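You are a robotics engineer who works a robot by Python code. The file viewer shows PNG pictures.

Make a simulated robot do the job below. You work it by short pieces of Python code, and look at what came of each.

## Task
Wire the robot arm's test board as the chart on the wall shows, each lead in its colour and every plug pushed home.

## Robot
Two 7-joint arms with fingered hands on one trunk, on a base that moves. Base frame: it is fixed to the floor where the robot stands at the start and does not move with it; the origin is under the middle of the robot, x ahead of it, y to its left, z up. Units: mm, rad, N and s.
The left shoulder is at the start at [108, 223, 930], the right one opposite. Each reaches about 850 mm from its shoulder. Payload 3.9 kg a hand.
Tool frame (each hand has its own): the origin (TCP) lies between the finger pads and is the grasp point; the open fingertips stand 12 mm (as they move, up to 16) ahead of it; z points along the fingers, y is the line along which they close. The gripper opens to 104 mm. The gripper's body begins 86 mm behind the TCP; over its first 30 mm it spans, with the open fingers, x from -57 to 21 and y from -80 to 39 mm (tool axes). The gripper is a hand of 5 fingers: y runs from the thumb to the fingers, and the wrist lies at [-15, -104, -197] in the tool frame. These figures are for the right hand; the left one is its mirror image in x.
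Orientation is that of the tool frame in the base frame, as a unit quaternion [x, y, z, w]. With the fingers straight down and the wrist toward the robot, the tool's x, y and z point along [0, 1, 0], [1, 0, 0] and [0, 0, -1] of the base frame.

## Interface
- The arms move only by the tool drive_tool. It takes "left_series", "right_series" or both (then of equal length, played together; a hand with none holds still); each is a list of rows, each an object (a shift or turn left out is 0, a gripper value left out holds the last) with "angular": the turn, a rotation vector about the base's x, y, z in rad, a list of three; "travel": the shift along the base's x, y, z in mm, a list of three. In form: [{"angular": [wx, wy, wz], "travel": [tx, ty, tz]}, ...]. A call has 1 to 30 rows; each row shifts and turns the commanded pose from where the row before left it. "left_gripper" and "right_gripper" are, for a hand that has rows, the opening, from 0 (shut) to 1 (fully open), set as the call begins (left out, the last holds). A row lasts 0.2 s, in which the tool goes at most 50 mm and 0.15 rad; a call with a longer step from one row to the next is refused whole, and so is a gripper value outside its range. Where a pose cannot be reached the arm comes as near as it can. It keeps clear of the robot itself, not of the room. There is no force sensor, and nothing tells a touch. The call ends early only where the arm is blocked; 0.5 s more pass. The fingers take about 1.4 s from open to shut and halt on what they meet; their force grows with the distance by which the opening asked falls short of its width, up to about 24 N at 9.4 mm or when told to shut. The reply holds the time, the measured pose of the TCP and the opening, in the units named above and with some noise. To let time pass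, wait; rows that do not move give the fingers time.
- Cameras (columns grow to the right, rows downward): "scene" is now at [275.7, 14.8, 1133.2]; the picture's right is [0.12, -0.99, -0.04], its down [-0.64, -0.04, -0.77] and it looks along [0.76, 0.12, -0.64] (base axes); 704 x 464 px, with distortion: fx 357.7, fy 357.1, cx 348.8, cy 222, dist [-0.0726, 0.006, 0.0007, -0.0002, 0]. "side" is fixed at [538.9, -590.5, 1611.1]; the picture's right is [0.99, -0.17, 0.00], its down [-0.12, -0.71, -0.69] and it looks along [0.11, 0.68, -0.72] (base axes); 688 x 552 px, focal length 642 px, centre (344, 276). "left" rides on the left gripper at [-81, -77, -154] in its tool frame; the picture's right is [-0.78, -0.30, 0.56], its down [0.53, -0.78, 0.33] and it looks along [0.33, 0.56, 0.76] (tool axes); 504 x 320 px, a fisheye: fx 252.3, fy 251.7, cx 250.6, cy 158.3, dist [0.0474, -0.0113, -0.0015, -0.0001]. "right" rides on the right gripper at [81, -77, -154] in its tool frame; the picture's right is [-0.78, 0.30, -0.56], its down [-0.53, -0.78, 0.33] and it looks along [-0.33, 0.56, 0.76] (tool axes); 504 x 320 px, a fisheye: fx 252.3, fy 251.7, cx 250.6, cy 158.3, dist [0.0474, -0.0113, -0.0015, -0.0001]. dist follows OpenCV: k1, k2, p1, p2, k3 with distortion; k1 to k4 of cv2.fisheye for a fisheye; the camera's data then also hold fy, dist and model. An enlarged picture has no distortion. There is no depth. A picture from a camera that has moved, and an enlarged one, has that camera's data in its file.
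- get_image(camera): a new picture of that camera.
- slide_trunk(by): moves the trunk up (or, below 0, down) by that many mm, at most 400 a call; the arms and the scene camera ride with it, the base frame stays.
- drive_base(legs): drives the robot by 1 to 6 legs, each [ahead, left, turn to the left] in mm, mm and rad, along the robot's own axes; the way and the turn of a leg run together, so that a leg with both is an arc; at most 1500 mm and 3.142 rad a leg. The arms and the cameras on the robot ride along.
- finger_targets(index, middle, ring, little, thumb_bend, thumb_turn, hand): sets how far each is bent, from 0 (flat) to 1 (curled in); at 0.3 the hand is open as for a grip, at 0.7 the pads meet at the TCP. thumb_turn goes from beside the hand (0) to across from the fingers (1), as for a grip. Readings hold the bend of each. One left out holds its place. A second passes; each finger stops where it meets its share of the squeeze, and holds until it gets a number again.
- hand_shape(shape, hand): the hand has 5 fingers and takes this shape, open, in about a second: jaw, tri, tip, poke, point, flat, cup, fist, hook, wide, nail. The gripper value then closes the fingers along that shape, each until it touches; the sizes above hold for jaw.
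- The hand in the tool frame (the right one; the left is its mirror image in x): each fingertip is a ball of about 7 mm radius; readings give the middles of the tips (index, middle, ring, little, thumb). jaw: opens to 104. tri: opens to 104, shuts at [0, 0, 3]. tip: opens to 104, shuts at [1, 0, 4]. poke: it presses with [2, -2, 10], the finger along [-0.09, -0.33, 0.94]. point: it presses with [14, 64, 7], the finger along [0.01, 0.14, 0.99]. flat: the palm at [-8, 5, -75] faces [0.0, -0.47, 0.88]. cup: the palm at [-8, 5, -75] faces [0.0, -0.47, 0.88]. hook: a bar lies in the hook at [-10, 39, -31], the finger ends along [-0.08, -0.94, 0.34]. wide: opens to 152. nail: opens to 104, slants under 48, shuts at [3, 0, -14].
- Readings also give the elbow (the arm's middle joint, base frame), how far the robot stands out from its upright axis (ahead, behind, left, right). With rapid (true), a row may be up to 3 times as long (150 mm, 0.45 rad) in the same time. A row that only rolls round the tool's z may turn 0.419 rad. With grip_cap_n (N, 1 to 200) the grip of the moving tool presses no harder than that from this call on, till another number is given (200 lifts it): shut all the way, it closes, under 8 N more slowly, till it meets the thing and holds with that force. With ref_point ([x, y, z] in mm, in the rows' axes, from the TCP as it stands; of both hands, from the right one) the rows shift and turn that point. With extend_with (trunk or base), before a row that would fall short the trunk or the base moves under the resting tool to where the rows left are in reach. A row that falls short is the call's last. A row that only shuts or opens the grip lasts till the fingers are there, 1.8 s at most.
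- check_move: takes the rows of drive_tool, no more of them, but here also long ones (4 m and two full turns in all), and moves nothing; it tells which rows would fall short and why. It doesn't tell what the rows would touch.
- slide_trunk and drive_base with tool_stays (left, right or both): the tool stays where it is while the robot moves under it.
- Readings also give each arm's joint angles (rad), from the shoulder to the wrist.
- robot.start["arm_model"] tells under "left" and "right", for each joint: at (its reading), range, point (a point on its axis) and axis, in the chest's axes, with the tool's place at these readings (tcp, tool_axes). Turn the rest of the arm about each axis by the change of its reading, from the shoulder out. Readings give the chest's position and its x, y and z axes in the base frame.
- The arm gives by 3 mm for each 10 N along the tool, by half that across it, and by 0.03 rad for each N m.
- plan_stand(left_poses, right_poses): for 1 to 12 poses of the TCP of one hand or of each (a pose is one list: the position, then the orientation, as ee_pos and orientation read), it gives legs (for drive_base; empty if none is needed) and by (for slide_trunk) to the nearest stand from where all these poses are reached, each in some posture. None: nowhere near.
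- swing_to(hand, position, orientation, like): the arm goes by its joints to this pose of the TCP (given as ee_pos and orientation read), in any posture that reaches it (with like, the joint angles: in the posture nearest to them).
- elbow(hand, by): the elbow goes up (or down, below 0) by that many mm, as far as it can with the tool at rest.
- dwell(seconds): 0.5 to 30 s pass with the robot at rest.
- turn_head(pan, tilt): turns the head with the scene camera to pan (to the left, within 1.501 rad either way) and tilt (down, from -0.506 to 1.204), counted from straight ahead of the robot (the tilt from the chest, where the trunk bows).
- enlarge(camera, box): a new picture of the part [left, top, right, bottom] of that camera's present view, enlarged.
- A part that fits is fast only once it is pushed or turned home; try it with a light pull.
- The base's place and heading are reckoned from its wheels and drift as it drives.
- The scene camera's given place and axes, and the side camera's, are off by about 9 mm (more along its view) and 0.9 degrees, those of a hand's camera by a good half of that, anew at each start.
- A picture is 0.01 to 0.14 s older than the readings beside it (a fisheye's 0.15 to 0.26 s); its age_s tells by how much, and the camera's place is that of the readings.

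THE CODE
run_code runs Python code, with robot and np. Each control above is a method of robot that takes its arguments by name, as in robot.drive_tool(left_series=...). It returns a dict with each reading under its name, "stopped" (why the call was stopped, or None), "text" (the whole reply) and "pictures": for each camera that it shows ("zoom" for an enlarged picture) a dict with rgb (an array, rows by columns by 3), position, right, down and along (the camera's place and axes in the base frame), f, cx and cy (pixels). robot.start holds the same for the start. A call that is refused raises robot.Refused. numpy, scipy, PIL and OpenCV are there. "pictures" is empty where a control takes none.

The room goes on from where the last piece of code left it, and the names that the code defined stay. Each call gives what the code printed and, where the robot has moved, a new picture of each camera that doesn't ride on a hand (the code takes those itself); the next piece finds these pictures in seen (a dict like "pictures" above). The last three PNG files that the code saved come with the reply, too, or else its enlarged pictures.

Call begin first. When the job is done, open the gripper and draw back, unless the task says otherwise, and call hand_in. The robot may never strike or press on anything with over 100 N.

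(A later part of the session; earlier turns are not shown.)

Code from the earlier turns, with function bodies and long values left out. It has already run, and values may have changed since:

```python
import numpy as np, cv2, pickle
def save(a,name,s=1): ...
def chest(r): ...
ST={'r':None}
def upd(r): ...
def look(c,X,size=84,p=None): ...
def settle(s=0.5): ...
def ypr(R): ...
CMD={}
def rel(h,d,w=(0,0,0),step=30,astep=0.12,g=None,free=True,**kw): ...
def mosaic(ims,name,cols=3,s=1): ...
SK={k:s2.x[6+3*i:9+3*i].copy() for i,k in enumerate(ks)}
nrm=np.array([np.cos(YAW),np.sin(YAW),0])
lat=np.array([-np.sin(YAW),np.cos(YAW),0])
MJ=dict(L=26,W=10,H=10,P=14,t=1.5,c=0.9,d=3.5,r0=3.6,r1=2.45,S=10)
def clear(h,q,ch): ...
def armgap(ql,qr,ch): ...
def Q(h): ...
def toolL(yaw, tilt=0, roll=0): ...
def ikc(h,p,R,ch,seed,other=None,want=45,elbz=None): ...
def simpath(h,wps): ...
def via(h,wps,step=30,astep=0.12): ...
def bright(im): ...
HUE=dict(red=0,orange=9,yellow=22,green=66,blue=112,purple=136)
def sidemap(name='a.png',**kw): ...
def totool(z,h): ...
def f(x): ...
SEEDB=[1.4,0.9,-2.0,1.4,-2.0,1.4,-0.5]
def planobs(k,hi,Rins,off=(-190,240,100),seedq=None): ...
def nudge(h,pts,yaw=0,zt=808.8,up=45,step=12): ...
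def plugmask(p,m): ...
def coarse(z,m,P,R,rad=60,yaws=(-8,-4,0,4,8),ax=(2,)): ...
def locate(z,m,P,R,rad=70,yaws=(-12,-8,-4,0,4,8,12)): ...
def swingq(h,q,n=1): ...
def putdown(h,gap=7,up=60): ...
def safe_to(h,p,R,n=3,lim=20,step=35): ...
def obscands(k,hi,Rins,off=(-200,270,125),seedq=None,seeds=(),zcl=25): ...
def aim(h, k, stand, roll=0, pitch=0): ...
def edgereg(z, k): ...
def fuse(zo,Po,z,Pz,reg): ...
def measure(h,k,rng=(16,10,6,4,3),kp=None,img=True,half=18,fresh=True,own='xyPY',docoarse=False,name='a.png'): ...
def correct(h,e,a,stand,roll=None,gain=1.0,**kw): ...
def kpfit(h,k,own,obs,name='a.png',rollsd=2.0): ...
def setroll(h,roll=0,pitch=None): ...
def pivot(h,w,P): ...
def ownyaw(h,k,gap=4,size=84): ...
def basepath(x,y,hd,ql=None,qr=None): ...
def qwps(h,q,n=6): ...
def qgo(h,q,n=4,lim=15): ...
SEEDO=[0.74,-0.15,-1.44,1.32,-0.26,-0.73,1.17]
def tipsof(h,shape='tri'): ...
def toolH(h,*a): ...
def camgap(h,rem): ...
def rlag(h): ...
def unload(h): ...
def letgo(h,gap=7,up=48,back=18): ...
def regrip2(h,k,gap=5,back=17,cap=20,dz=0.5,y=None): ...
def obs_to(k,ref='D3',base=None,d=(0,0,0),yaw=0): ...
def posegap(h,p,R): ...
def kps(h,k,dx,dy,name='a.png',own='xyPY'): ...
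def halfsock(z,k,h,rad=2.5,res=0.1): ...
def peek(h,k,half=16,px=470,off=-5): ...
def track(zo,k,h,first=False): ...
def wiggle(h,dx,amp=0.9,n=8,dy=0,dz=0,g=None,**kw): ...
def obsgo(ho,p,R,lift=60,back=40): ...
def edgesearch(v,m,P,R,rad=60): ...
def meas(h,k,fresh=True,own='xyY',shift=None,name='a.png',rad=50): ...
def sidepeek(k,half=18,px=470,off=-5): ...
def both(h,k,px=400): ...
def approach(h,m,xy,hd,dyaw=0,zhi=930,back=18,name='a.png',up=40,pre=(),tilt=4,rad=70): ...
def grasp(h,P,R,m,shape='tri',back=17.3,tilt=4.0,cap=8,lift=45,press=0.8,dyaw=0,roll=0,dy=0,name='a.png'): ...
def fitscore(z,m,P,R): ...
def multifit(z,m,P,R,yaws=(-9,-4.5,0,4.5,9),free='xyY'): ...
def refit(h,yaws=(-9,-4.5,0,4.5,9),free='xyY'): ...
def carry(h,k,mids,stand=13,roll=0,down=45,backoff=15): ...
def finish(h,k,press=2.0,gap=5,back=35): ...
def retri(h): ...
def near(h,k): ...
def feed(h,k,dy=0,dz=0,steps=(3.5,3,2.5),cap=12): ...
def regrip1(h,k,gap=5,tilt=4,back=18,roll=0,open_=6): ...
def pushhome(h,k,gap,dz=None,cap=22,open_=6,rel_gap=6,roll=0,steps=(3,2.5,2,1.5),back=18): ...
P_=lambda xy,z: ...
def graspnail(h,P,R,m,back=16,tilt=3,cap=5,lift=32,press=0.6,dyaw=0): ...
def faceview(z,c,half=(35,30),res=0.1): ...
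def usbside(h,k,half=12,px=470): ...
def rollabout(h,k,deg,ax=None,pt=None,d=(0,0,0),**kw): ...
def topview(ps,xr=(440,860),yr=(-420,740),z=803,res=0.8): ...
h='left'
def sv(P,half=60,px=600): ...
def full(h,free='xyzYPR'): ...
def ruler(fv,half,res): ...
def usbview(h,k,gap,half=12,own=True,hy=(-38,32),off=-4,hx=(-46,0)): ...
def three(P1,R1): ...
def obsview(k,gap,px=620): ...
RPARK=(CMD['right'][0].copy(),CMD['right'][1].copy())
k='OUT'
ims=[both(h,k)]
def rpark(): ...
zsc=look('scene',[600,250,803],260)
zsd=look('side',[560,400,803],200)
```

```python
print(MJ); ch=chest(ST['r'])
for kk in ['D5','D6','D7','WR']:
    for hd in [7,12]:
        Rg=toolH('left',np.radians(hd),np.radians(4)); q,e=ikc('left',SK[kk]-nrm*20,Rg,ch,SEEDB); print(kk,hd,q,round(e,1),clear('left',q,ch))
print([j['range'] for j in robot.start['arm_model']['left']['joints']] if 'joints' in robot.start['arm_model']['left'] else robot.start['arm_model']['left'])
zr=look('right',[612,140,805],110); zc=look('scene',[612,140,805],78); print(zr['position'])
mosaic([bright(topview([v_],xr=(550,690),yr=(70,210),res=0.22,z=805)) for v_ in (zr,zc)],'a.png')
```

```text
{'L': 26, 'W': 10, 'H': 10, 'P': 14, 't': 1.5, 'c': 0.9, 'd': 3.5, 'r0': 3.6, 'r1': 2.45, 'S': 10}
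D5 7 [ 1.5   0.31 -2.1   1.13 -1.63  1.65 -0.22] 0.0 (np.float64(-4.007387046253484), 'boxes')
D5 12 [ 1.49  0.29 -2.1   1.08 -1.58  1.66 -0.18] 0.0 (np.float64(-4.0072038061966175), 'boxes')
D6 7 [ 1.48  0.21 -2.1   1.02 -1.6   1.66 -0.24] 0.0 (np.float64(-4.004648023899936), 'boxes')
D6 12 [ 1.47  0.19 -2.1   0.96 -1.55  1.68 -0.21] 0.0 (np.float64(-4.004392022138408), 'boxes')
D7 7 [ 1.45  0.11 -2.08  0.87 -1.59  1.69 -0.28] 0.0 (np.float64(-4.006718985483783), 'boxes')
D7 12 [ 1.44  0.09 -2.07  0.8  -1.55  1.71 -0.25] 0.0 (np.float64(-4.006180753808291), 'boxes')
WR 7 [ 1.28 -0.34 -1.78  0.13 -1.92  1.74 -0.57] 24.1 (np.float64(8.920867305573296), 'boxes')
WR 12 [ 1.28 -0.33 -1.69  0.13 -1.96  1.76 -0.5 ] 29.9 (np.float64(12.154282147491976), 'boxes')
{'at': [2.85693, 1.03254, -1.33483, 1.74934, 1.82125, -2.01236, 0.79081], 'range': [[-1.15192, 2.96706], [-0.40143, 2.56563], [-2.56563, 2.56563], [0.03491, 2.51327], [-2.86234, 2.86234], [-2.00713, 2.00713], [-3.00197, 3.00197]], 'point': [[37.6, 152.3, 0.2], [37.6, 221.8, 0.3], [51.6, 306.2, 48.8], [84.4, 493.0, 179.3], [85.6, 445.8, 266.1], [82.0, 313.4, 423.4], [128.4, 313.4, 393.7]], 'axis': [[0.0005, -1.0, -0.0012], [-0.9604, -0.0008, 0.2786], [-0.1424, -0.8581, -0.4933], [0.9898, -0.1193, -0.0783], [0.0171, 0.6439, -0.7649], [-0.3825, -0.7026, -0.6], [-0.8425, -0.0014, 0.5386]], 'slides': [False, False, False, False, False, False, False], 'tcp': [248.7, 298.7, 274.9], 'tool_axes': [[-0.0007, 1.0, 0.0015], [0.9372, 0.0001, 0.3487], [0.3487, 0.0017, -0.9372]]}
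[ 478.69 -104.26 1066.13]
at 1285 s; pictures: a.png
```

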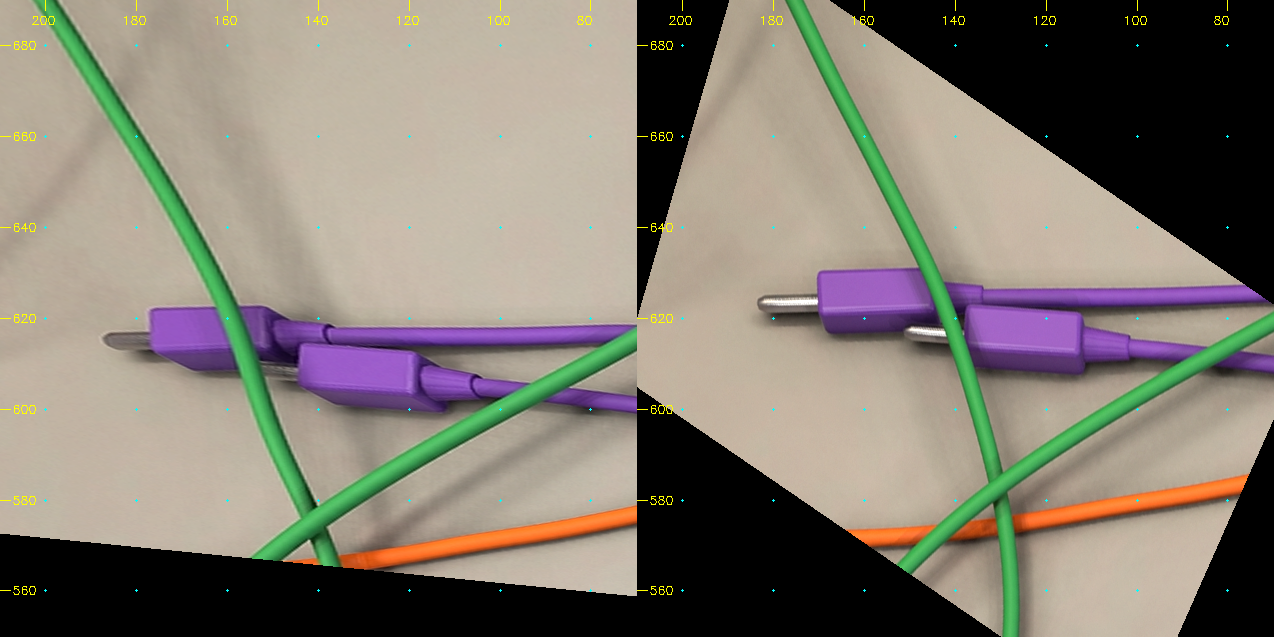

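```python
h='left'
wps=[(np.array([640,420,960.]),toolL(0.1,0)),(np.array([590,200,930.]),toolL(0.1,0))]
assert simpath(h,wps); via(h,wps,step=40)
upd(robot.hand_shape(shape='poke',hand=h)); settle(); print(ST['r']['left_fingertips'])
nudge(h,[(588,182),(588,120),(584,80),(580,45)],yaw=0.1,zt=812.5,up=60); settle()
rel(h,[0,120,40]); settle()
zc=look('scene',[612,80,805],200); save(bright(topview([zc],xr=(470,790),yr=(-120,300),res=0.4,z=805)),'a.png')
```

```text
[(317, (70, 'left'), np.float64(0.0)), (110, (114, 'shelf'), np.float64(0.1))] [ 1.56  0.67 -1.9   2.09 -1.55  1.9   0.34] ['every row is in reach']
[[-2.0, 0.9, 3.6], [8.8, -3.8, -46.9], [24.5, -6.8, -54.4], [37.4, -8.3, -60.9], [-6.4, -2.2, -41.4]]
[(84, (95, 'shelf'), np.float64(0.0))] [ 1.57  0.54 -2.08  2.   -1.57  1.71  0.36] ['every row is in reach']
lag [ 0.  -0.8  0.9]
  OFF by [  0.8   0.9 -48.8] [-0.23  0.1   0.12]
Traceback (most recent call last):
  File "code274", line 5, in <module>
    nudge(h,[(588,182),(588,120),(584,80),(580,45)],yaw=0.1,zt=812.5,up=60); settle()
    ~~~~~^^^^^^^^^^^^^^^^^^^^^^^^^^^^^^^^^^^^^^^^^^^^^^^^^^^^^^^^^^^^^^^^^^
  File "code82", line 10, in nudge
    goto(h,P(pts[-1],zt+up),R,step=15)
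    ~~~~^^^^^^^^^^^^^^^^^^^^^^^^^^^^^^
RuntimeError: pose not reached
at 1298 s; pictures: scene, side
```

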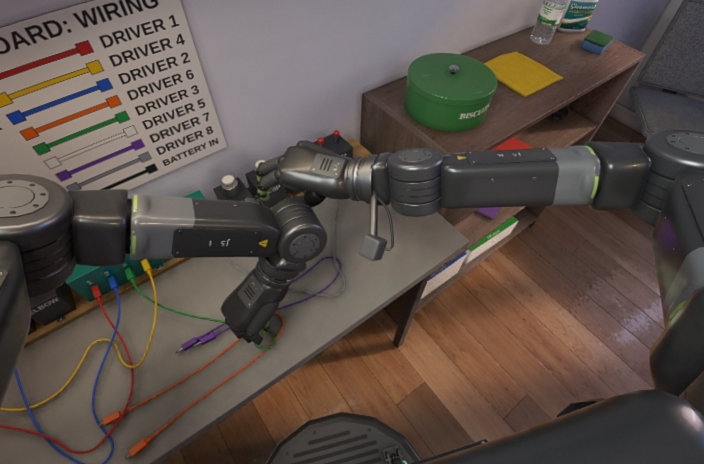

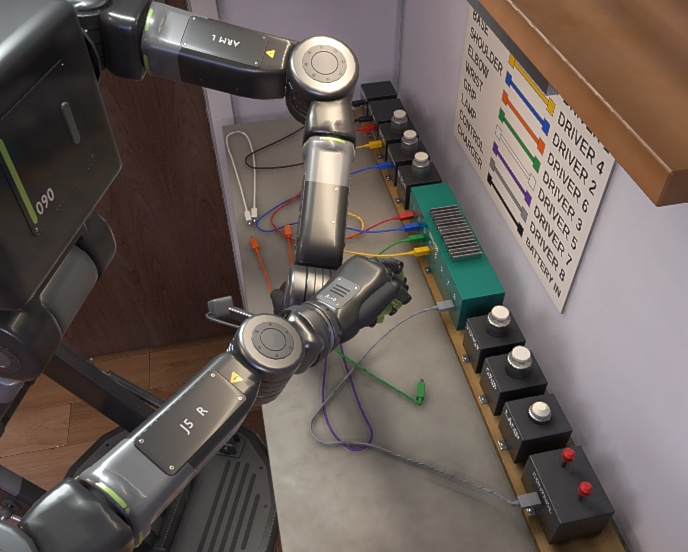

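```python
print(ST['r'].get('stopped')); print(ST['r']['text'][:1500]); ch=chest(ST['r']); print(armgap(Q('left'),Q('right'),ch)); print(CMD['left'][0],ST['r']['left_ee_pos'] if 'left_ee_pos' in ST['r'] else ST['r'].keys())
zr=look('right',[590,50,850],200); zsd=look('side',[620,0,1000],160); mosaic([bright(zr['rgb']),cv2.resize(bright(zsd['rgb']),(504,504))],'a.png')
```

```text
None
time: 1298.0
left_ee_pos: [578.9, 44.8, 827.3]
left_orientation: [-0.051, 0.999, -0.002, -0.001]
left_width: 0.0
left_shape: poke
left_bend: [0.71, 0.93, 0.95, 0.96, 1.0, 1.0]
left_fingertips: [[-2.1, -0.8, 2.1], [8.8, -3.8, -46.9], [24.5, -6.8, -54.4], [37.4, -7.8, -61.3], [-6.4, -2.2, -41.4]]
left_joint angles: [1.391, 0.129, -1.995, 1.532, -1.539, 1.726, 0.337]
left_elbow: [625.2, 207.1, 1162.6]
left hand out of reach, approached as far as the arm can: row 1 (row 1: the arm would meet the other arm; short by 4.0 mm and 0.0 rad)
right_ee_pos: [660.1, -71.7, 1007.0]
right_orientation: [0.383, 0.863, 0.267, 0.196]
right_width: 21.0
right_shape: tri
right_bend: [0.62, 0.62, 0.95, 0.97, 0.62, 1.0]
right_fingertips: [[8.8, 17.2, 4.1], [-8.7, 17.9, 3.6], [-25.4, -6.6, -56.1], [-36.0, -8.8, -62.2], [-0.2, -20.0, 2.9]]
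right_joint angles: [1.293, 0.829, -1.658, 2.012, 0.07, -0.222, 1.1]
right_elbow: [297.1, -419.1, 1161.1]
left joints allow a turn about the tool's z of: [2.269, 0.0]
trunk travel left (down, up): [-344.0, 48.0]
robot x, y, heading: [226.9, 89.8, -0.353]
stands out: [498.0, 338.0, 315.0, 518.0]
chest position: [205.3, 98.8, 1229.6]
chest axes: [[0.9382, -0.3459, -0.0108], [0.3459, 0.9383, 0.001], [0.0098, -0.0046, 0.9999]]
head pan, tilt: [-0.25, 0.901]
-15.750560197145973
[578.9  44.8 827.3] [578.9, 44.8, 827.3]
at 1298 s; pictures: a.png
```

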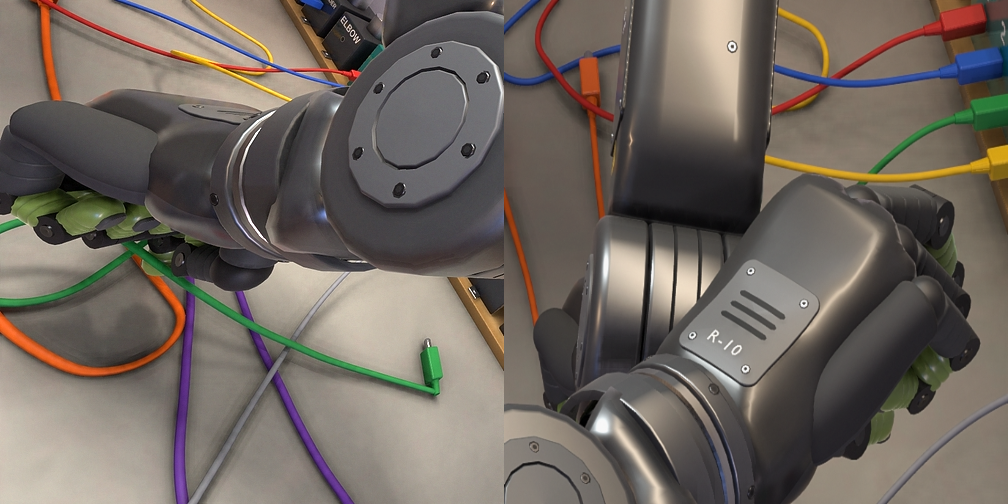

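```python
p0,R0=CMD['right']; wr=[(p0+[0,-60,25],R0),(np.array([640,-190,1060.]),R0)]
print(simpath('right',wr)); via('right',wr,step=30); settle(); RPARK2=(CMD['right'][0].copy(),CMD['right'][1].copy())
wps=[(CMD[h][0]+[0,5,60],CMD[h][1]),(CMD[h][0]+[0,200,100],CMD[h][1])]
assert simpath(h,wps); via(h,wps[:1],step=12); via(h,wps[1:],step=30); settle()
zc=look('scene',[612,80,805],200); zr=look('right',[612,80,805],200); save(bright(topview([zr,zc],xr=(470,790),yr=(-160,300),res=0.4,z=805)),'a.png')
```

```text
[(-5, (183, 'tin'), np.float64(0.0)), (37, (165, 'tin'), np.float64(0.0))] [ 1.71  1.09 -1.98  1.96  0.18  0.14  1.15] ['every row is in reach']
False
[(63, (92, 'table'), np.float64(0.0)), (98, (97, 'shelf'), np.float64(0.0))] [ 1.66  0.79 -2.06  2.22 -1.59  1.8   0.32] ['every row is in reach']
at 1305 s; pictures: scene, side, a.png
```

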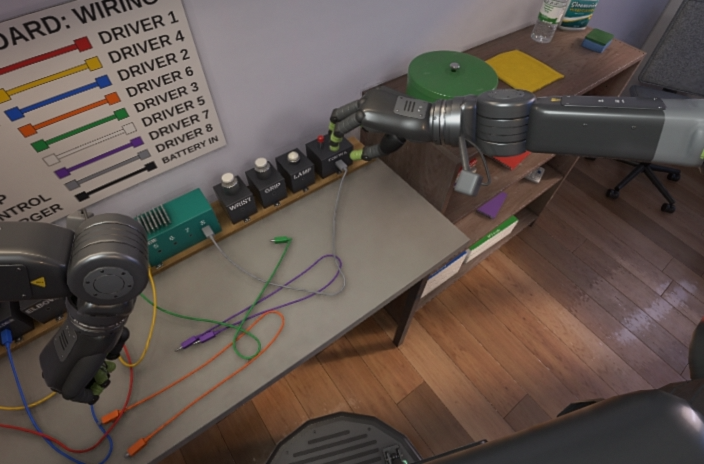

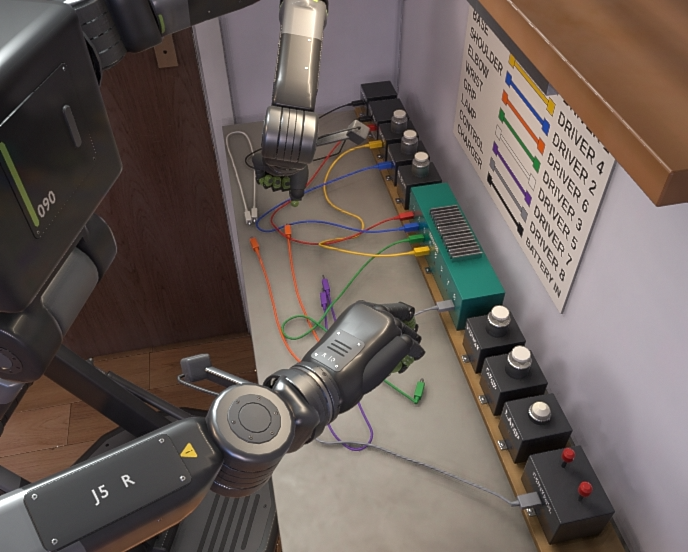

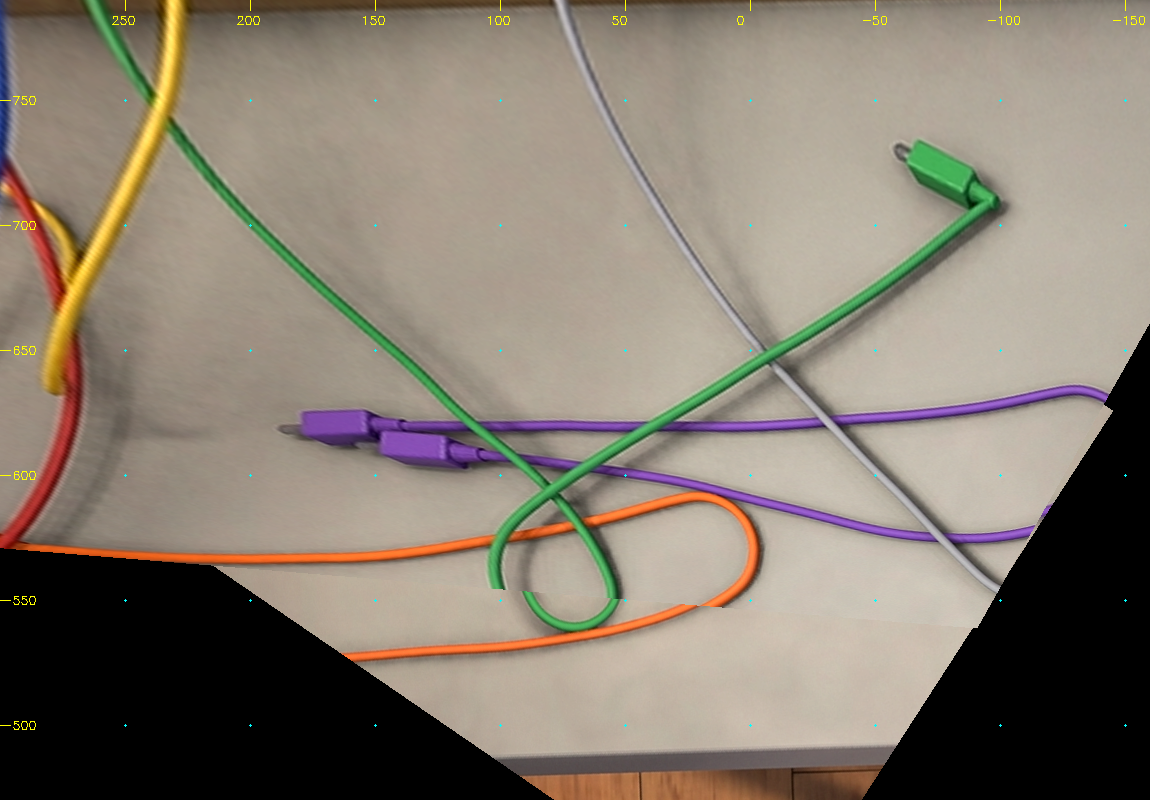

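```python
MP=dict(MJ,hue=HUE['purple']); upd(robot.hand_shape(shape='tip',hand=h)); rel(h,[0,0,0],g=17/104,grip_cap_n=8)
P1,R1=approach(h,MP,(616,176),91,back=8,rad=40)
print(P1,ypr(R1))
```

```text
[(221, (85, 'shelf'), np.float64(0.1)), (246, (103, 'table'), np.float64(0.0))] [ 1.51  0.68 -2.04  1.6  -1.03  1.35  1.12] ['every row is in reach']
fit n 90 inl 0.98 pos [617.43 171.55 804.  ] ypr [91.32 -0.    0.  ] {}
[ 1.52  0.68 -2.04  1.61 -1.03  1.35  1.12] (np.float64(30.54212077150237), 'table')
[617.43 171.55 804.  ] [91.32 -0.    0.  ]
at 1313 s; pictures: scene, side, a.png
```

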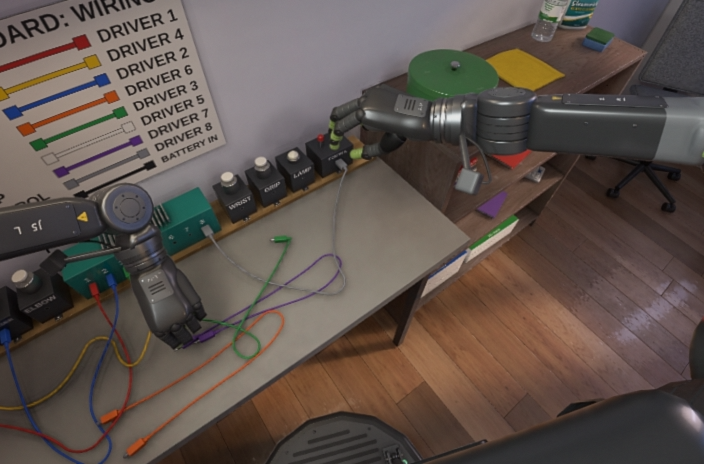

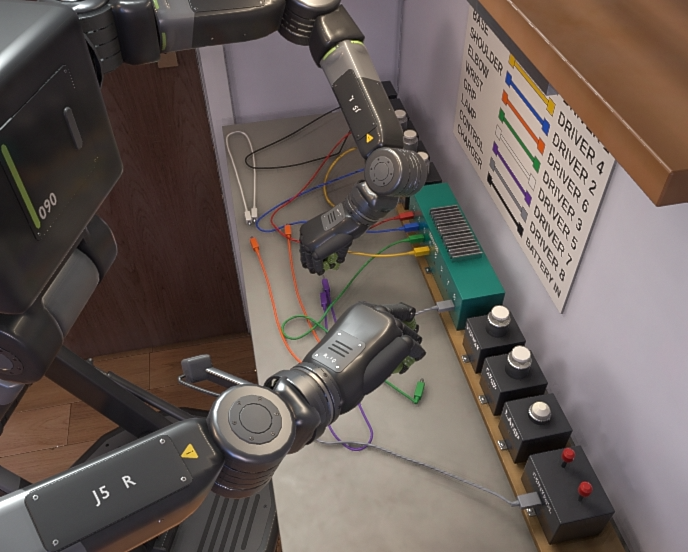

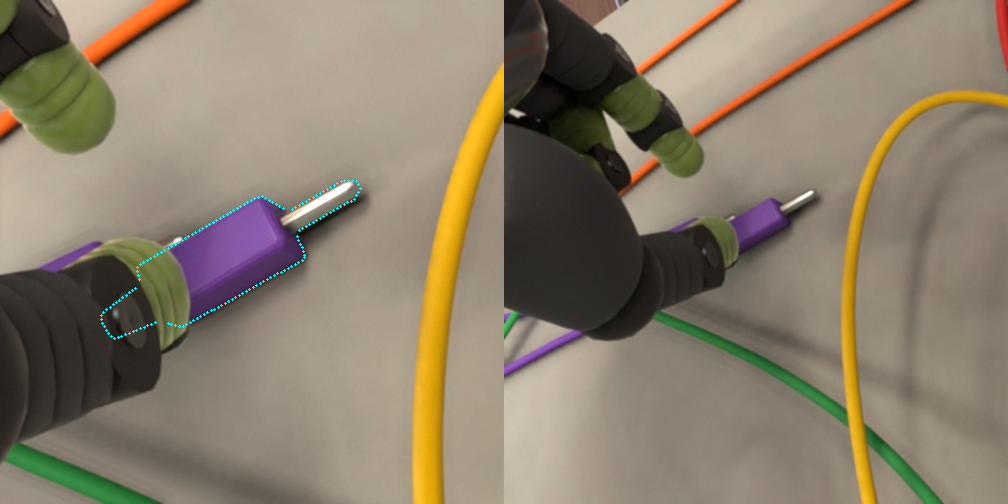

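```python
grasp(h,P1,R1,MP,shape='tip',back=9.5,tilt=3,cap=10,lift=6)
rel(h,[-12,36,0],step=8,free=False); rel(h,[0,0,-5.2],step=3,free=False); rel(h,[0,0,0],g=17/104); settle(); rel(h,[0,0,55],step=14)
upd(robot.hand_shape(shape='tri',hand=h)); rel(h,[0,0,0],g=17/104,grip_cap_n=8)
P1,R1=approach(h,MP,(605,208),91,rad=60,zhi=880,name='b.png'); print(P1,ypr(R1))
```

```text
descend [(810.0, 0.1), (808.5, 0.0), (807.0, 1.6), (805.5, 2.7)] contact 808.4000000000001
fit n 60 inl 0.94 pos [617.45 172.03 804.  ] ypr [84.41 -0.    0.  ] {}
width 4.8
multifit 100 [617.37 170.23 806.08] [88.7 -0.  -0.2]
[ 11.41  29.01 201.92]
[(266, (121, 'table'), np.float64(0.0)), (266, (103, 'table'), np.float64(0.1))] [ 1.49  0.75 -2.04  1.66 -1.07  1.34  1.12] ['every row is in reach']
fit n 116 inl 0.77 pos [603.81 207.09 804.  ] ypr [93. -0.  0.] {}
[ 1.52  0.74 -2.07  1.67 -1.05  1.33  1.11] (np.float64(30.82379765445171), 'table')
[603.81 207.09 804.  ] [93. -0.  0.]
at 1331 s; pictures: scene, side, a.png, b.png
```

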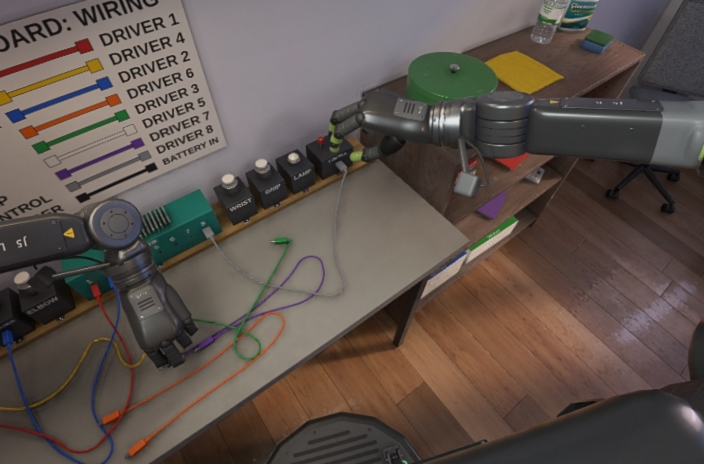

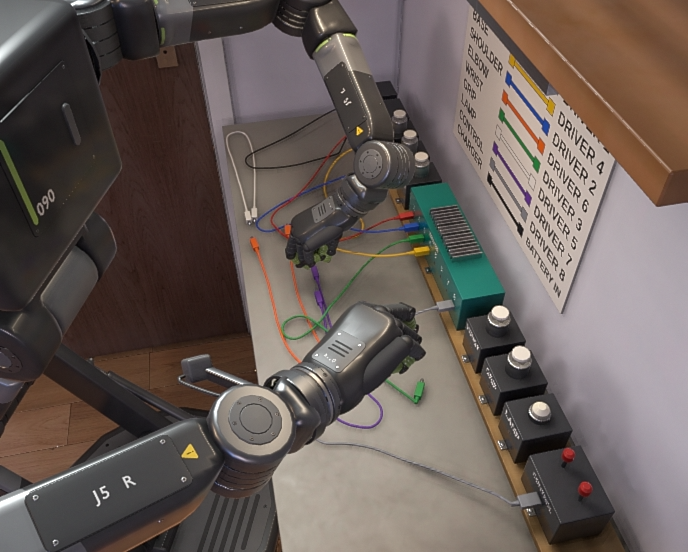

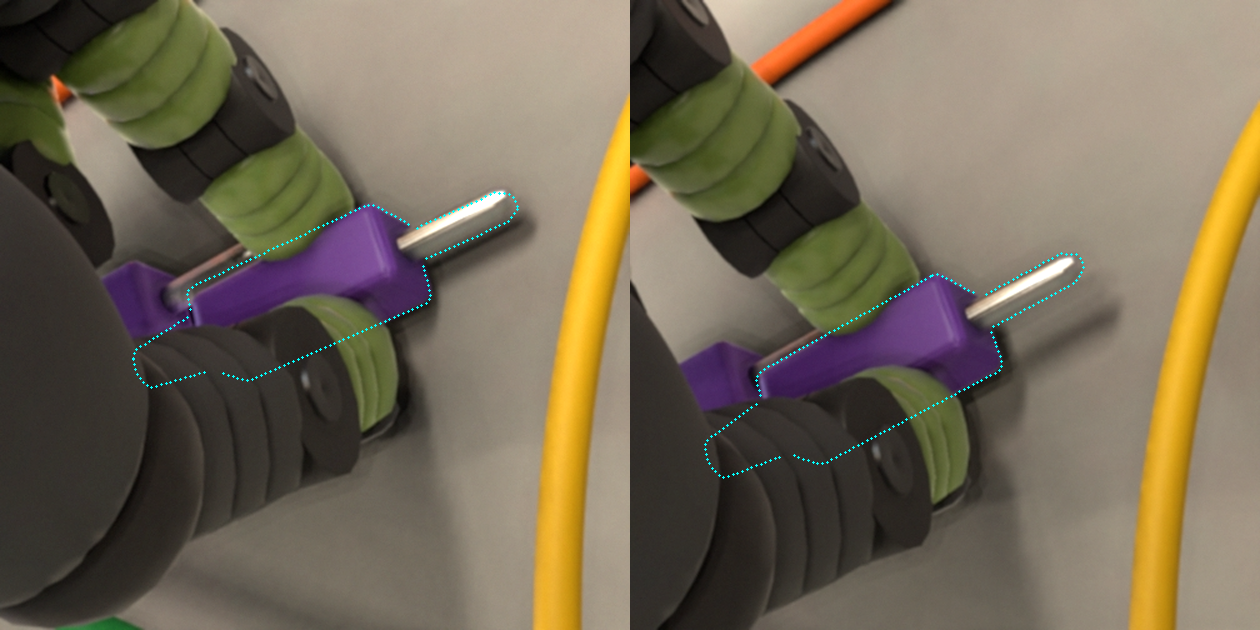

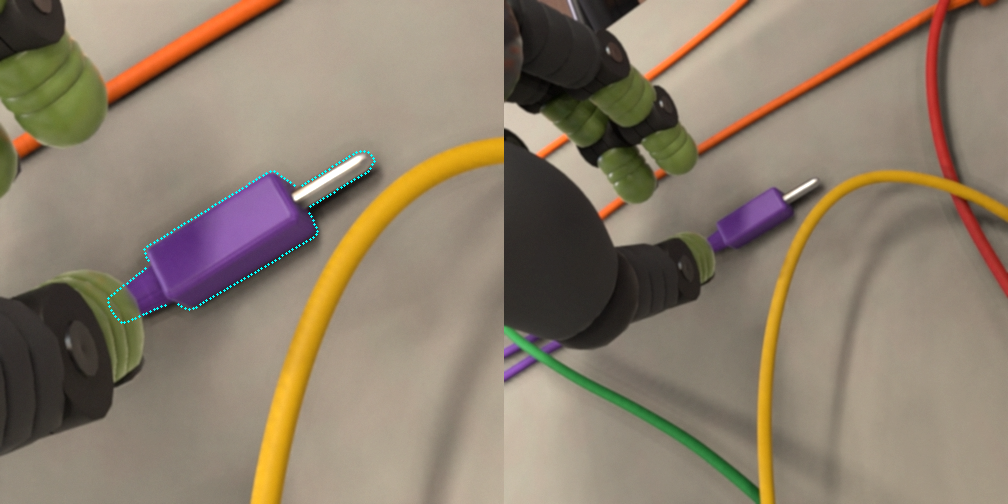

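```python
grasp(h,P1,R1,MP,back=17.5,tilt=4,lift=45)
k='D7'; p,R=aim(h,k,12); Rh=toolH(h,np.radians(90),np.radians(4))
print(simpath(h,[(np.array([610,350,930.]),Rh),(np.array([620,520,1000.]),Rh),(np.array([660,300,1050.]),toolH(h,np.radians(50),np.radians(4))),(p-nrm*25+[0,0,90],R),(p,R),(p+nrm*26,R)]))
```

```text
descend [(810.0, 0.1), (808.5, -0.9), (807.0, 0.2), (805.5, 2.4), (804.0, 3.9)] contact 807.9
fit n 86 inl 0.92 pos [601.35 205.34 804.  ] ypr [93.13 -0.    0.  ] {}
width 12.1
multifit 154 [603.27 205.08 848.1 ] [94.   0.  -0.1]
[ 16.75  24.21 199.38]
[(305, (120, 'shelf'), np.float64(0.0)), (464, (78, 'left'), np.float64(32.9)), (349, (32, 'shelf'), np.float64(0.1)), (90, (8, 'shelf'), np.float64(0.1)), (88, (45, 'boxes'), np.float64(0.0)), (104, (26, 'back'), np.float64(0.0))] [ 1.57  0.08 -2.3   0.97 -1.43  1.56 -0.32] ['left hand would fall short: row 11, 12, 13, 14, 15, 16 (row 11: joint 1, 2 at its end (1 is at the shoulder); short by 20.0 mm and 0.07 rad; another posture of the arm reaches the last pose; with extend_with the robot looks for a place from which the rows are in reach)']
False
at 1341 s; pictures: scene, side, a.png
```

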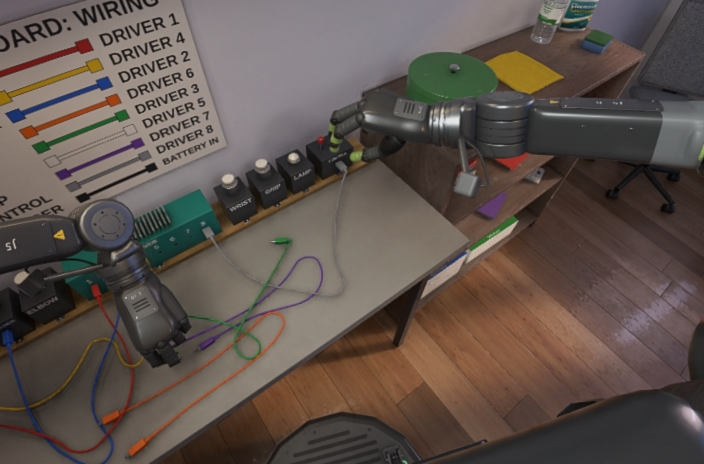

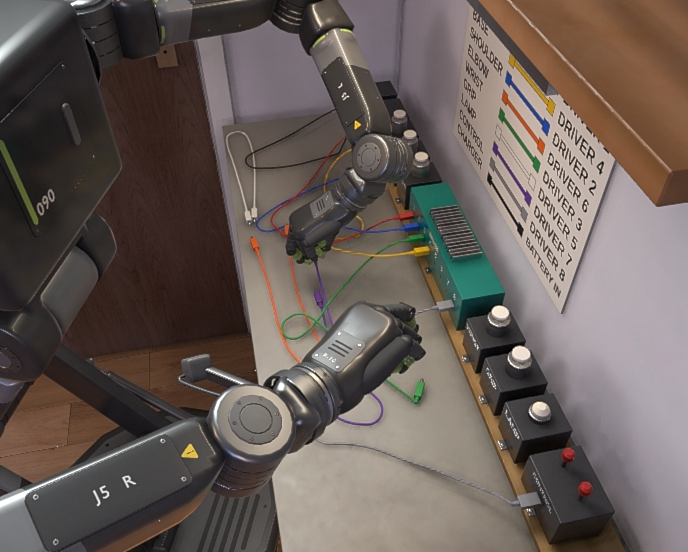

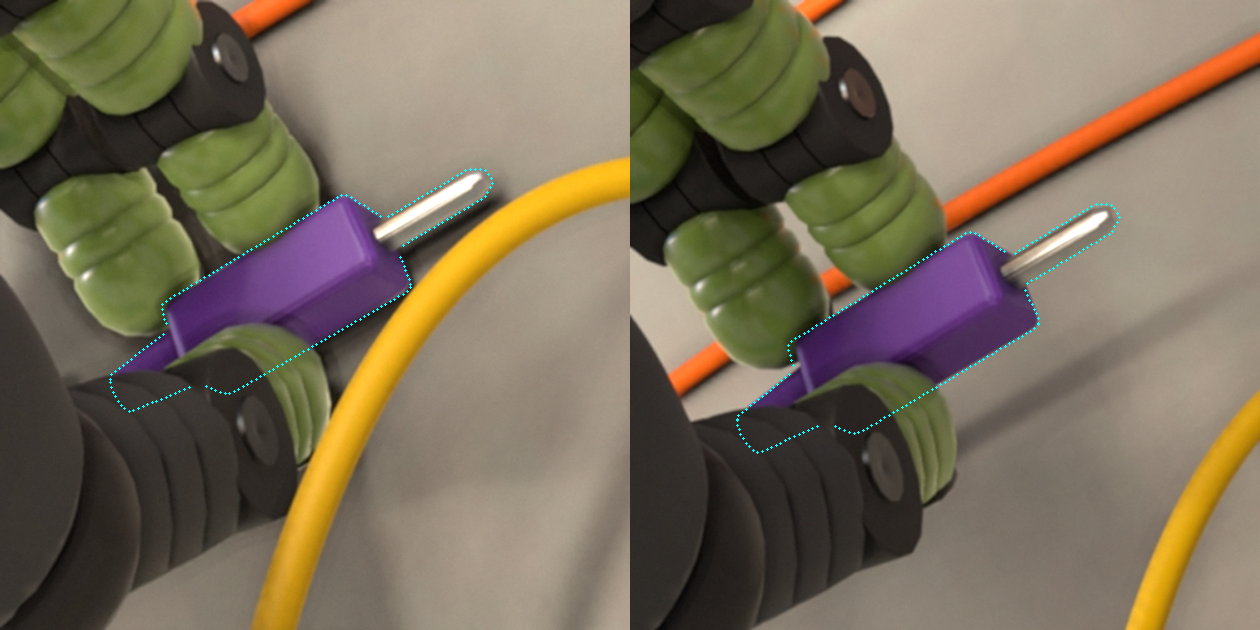

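```python
print(ST['r']['left_width'])
T=lambda d: toolH('left',np.radians(d),np.radians(4))
wps=[(np.array([605,290,885.]),T(88)),(np.array([615,420,900.]),T(75)),(np.array([625,560,905.]),T(55))]
ok=simpath(h,wps+[(np.array([680,350,930.]),T(30)),(p-nrm*40+[0,0,80],R),(p,R),(p+nrm*26,R)]); print(ok)
if ok:
    ims=[]
    for w in wps:
        via(h,[w],step=18); settle(); zc=look('scene',[612,60,805],200); ims.append(bright(topview([zc],xr=(470,790),yr=(-180,300),res=0.7,z=805)))
    mosaic(ims,'a.png',cols=2); print(ST['r']['left_width'])
```

```text
11.1
[(293, (113, 'table'), np.float64(0.0)), (385, (116, 'left'), np.float64(0.0)), (492, (72, 'left'), np.float64(0.0)), (353, (84, 'left'), np.float64(0.0)), (82, (84, 'shelf'), np.float64(0.1)), (82, (45, 'boxes'), np.float64(0.0)), (104, (26, 'back'), np.float64(0.0))] [ 1.47  0.14 -2.06  0.97 -1.65  1.68 -0.32] ['every row is in reach']
True
9.8
at 1349 s; pictures: scene, side, a.png
```

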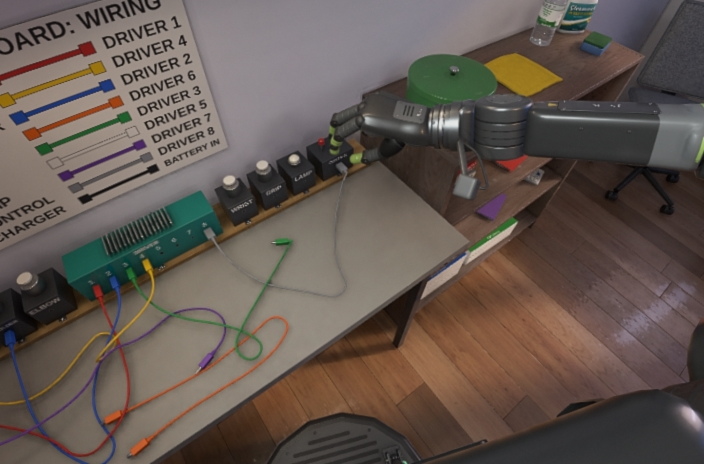

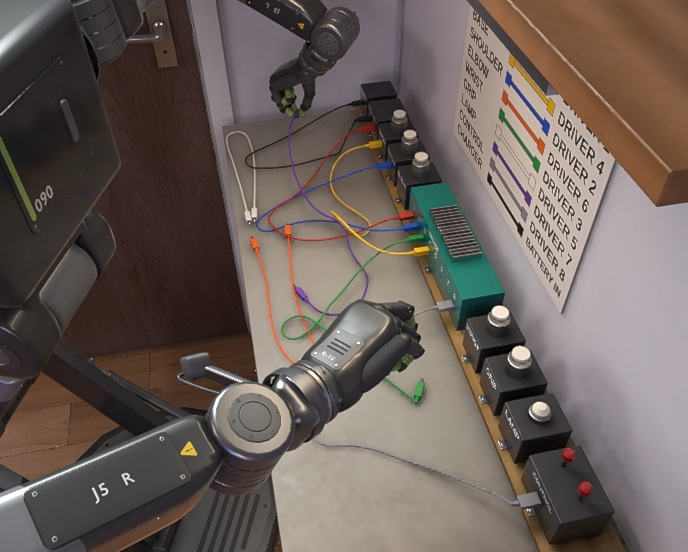

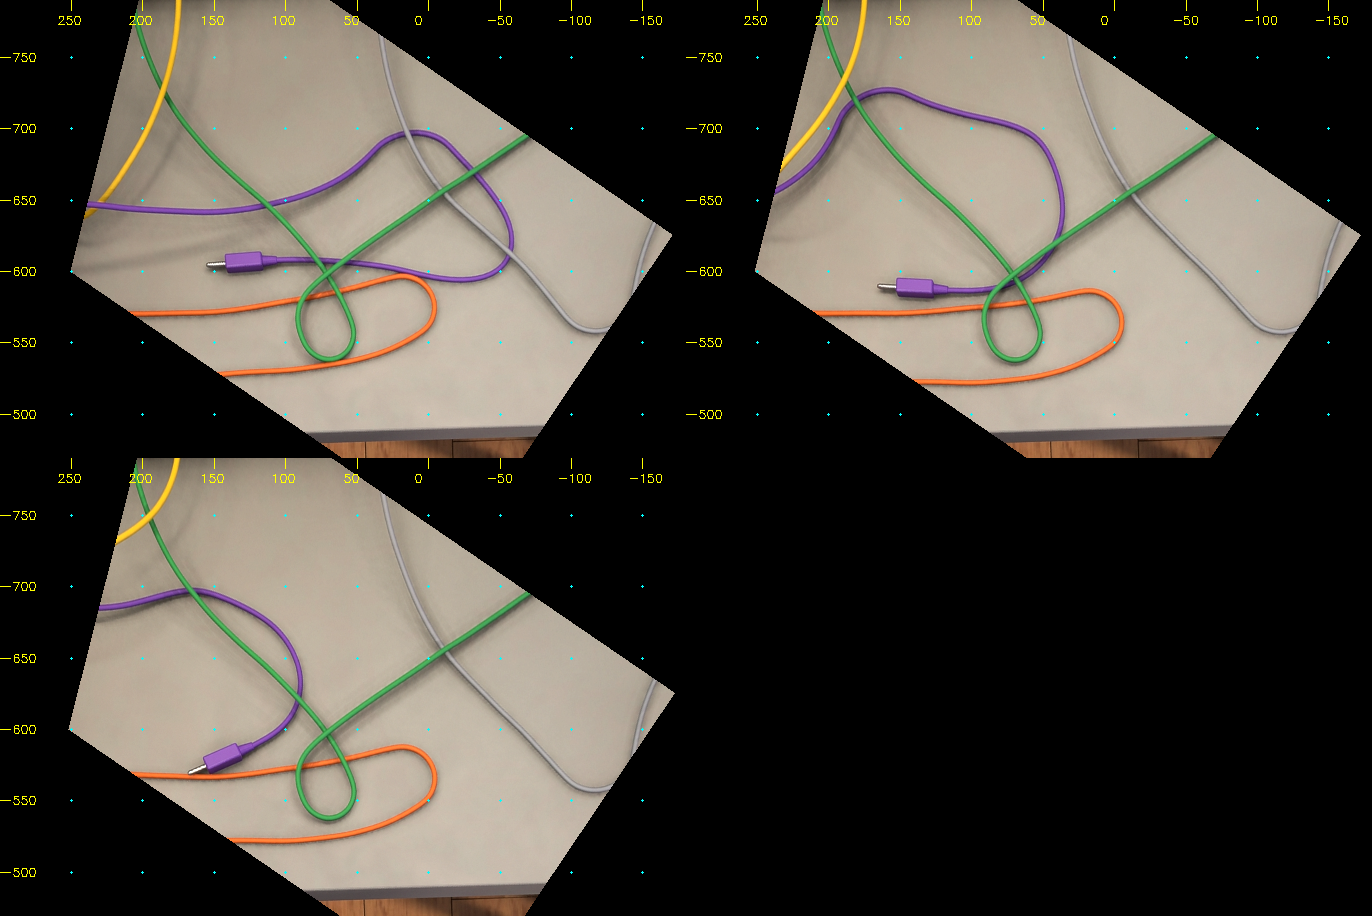

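```python
zc=look('scene',[660,290,815],130); zsd=look('side',[670,290,815],115); zr=look('right',[670,290,815],70)
mosaic([cv2.resize(bright(x['rgb']),(630,630),interpolation=cv2.INTER_CUBIC) for x in (zc,zsd,zr)],'a.png',cols=3)
```

```text
at 1349 s; pictures: a.png
```

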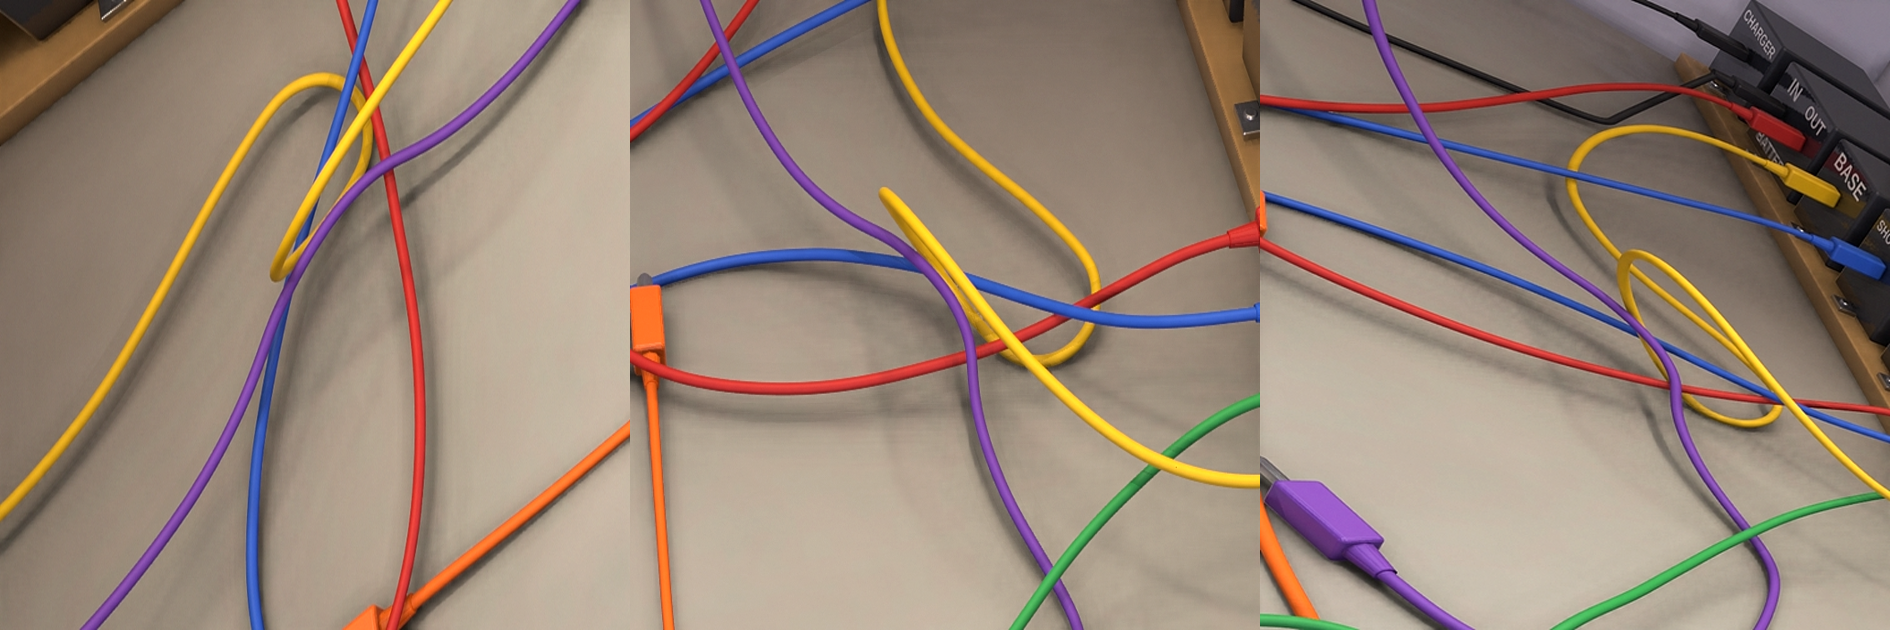

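```python
im=refit(h); p,R=aim(h,k,12)
wps=[(np.array([690,400,935.]),T(35)),(np.array([720,220,945.]),T(15)),(p-nrm*30+[0,0,80],R)]
assert simpath(h,wps); via(h,wps,step=20); settle(); im=refit(h); print(ST['r']['left_width'])
zr=look('right',[640,150,805],200); zsd=look('side',[620,220,803],220)
mosaic([im,cv2.resize(bright(zr['rgb']),(630,630)),cv2.resize(bright(zsd['rgb']),(630,630))],'a.png',cols=3)
print(obs_to(k,d=-lat*80+[0,0,5])[0])
C_=obscands(k,'left',R,off=(-225,320,120),seeds=[SEEDO],zcl=45)
```

```text
multifit 156 [636.3  572.68 896.71] [55.   0.1 -0.4]
[ 17.25  24.57 198.9 ]
[(407, (77, 'back'), np.float64(0.0)), (225, (69, 'back'), np.float64(0.0)), (85, (71, 'back'), np.float64(0.0))] [ 1.6   0.26 -1.94  1.34 -1.6   1.86 -0.1 ] ['every row is in reach']
multifit 126 [751.23  74.1  924.75] [2.4 0.2 0. ]
[ 17.66  24.57 198.63]
7.0
[ 743.92 -225.29  888.25]
  [ 1.47  0.95 -1.91  1.72  0.11  0.03  1.  ] 3.7 cam [-305. -303.  190.] [-29. -23.] gap 124.0 tcp [ 686. -238.  964.] rot 0.24
  [ 0.61  0.87 -1.28  2.12 -0.63 -0.45 -0.39] 6.7 cam [-348. -265.   70.] [ -3. -23.] gap 69.0 tcp [ 633. -134.  979.] rot 1.72
  ins q [ 1.46  0.15 -2.09  1.06 -1.63  1.66 -0.21] 0.0
at 1357 s; pictures: scene, side, a.png
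```

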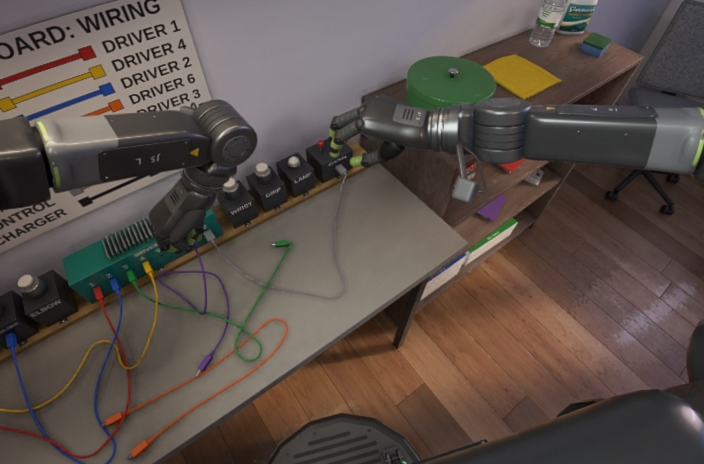

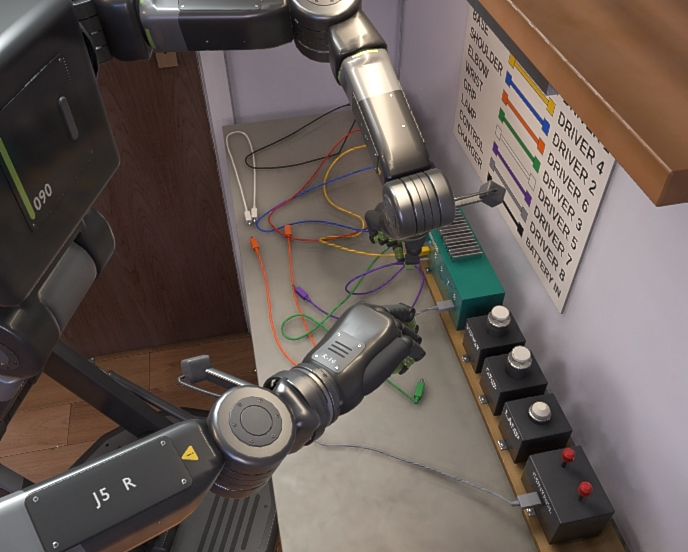

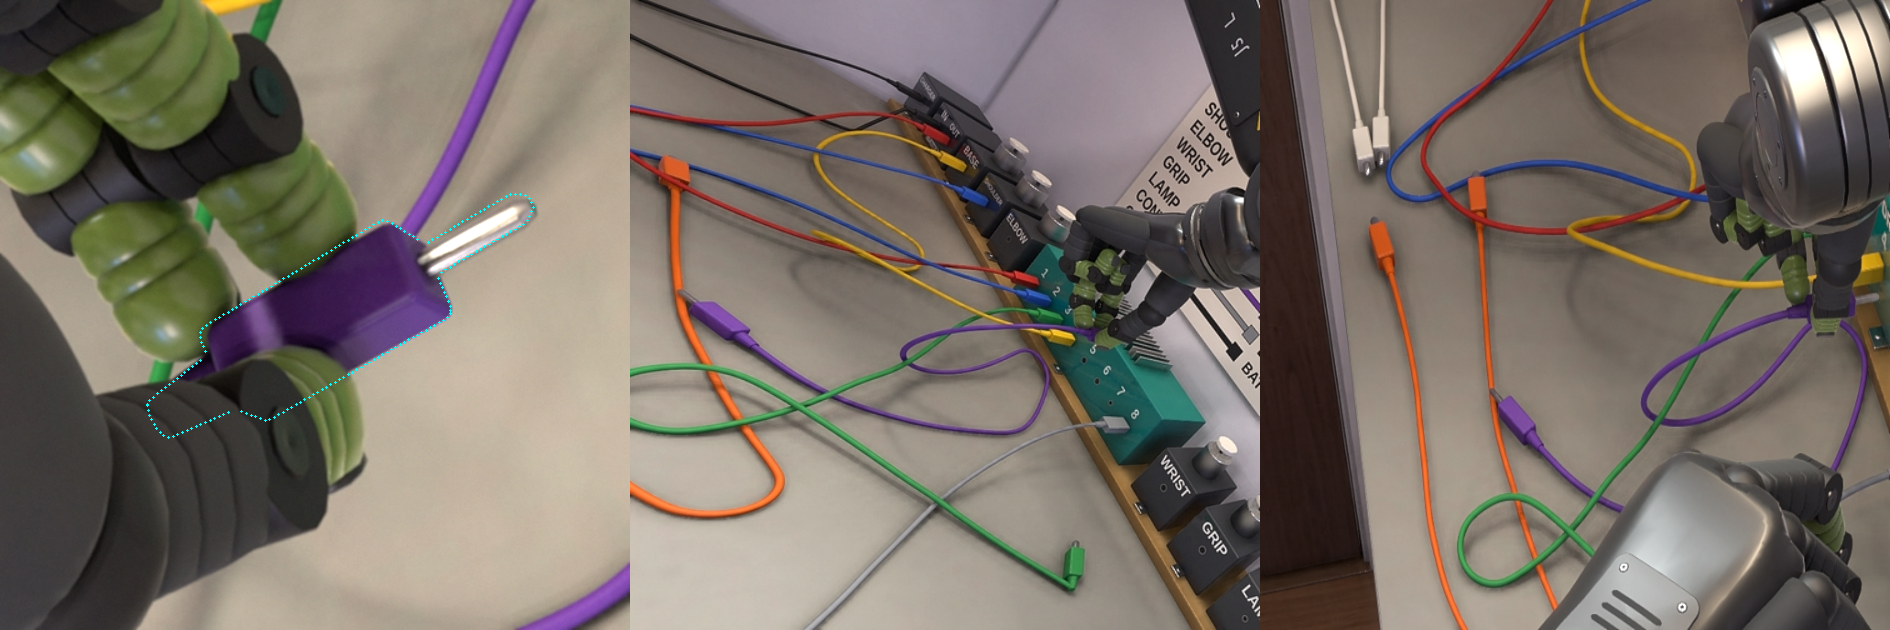

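```python
po,Ro=obs_to(k,d=-lat*80+[0,0,5]); ch=chest(ST['r']); q,e_=ikc('right',po,Ro,ch,Q('right')); print(q,e_,clear('right',q,ch))
try: obsgo('right',po,Ro,lift=0,back=30)
except RuntimeError as ex: print(ex); obsgo('right',C_[0][2],C_[0][3],lift=0,back=20)
e,a=carry(h,k,[],stand=11)
```

```text
[ 1.3   0.59 -1.95  1.    0.31  0.69  1.02] 0.2446083378098995 (np.float64(14.629654377310928), 'tin')
[(88, (168, 'tin'), np.float64(0.0)), (95, (96, 'tin'), np.float64(0.0)), (121, (14, 'tin'), np.float64(0.0))] [ 1.29  0.59 -1.94  1.    0.29  0.69  1.02] ['every row is in reach']
[ 1.29  0.61 -1.91  1.02  0.26  0.68  1.04] (np.float64(13.967765071175705), 'tin')
hand ypr [1.6 4.  0.3]
[(170, (66, 'back'), np.float64(0.2)), (148, (44, 'boxes'), np.float64(0.0))] [ 1.46  0.17 -2.05  1.08 -1.66  1.69 -0.22] ['every row is in reach']
sock 0.78 tip [-9.6   0.08 -0.35] ypr [0.3 0.  0.2] own shift [-0.1  1.2  0.6] edge (0.8, 39, 42) w 6.0 depth 199.4
at 1362 s; pictures: scene, side, a.png
```

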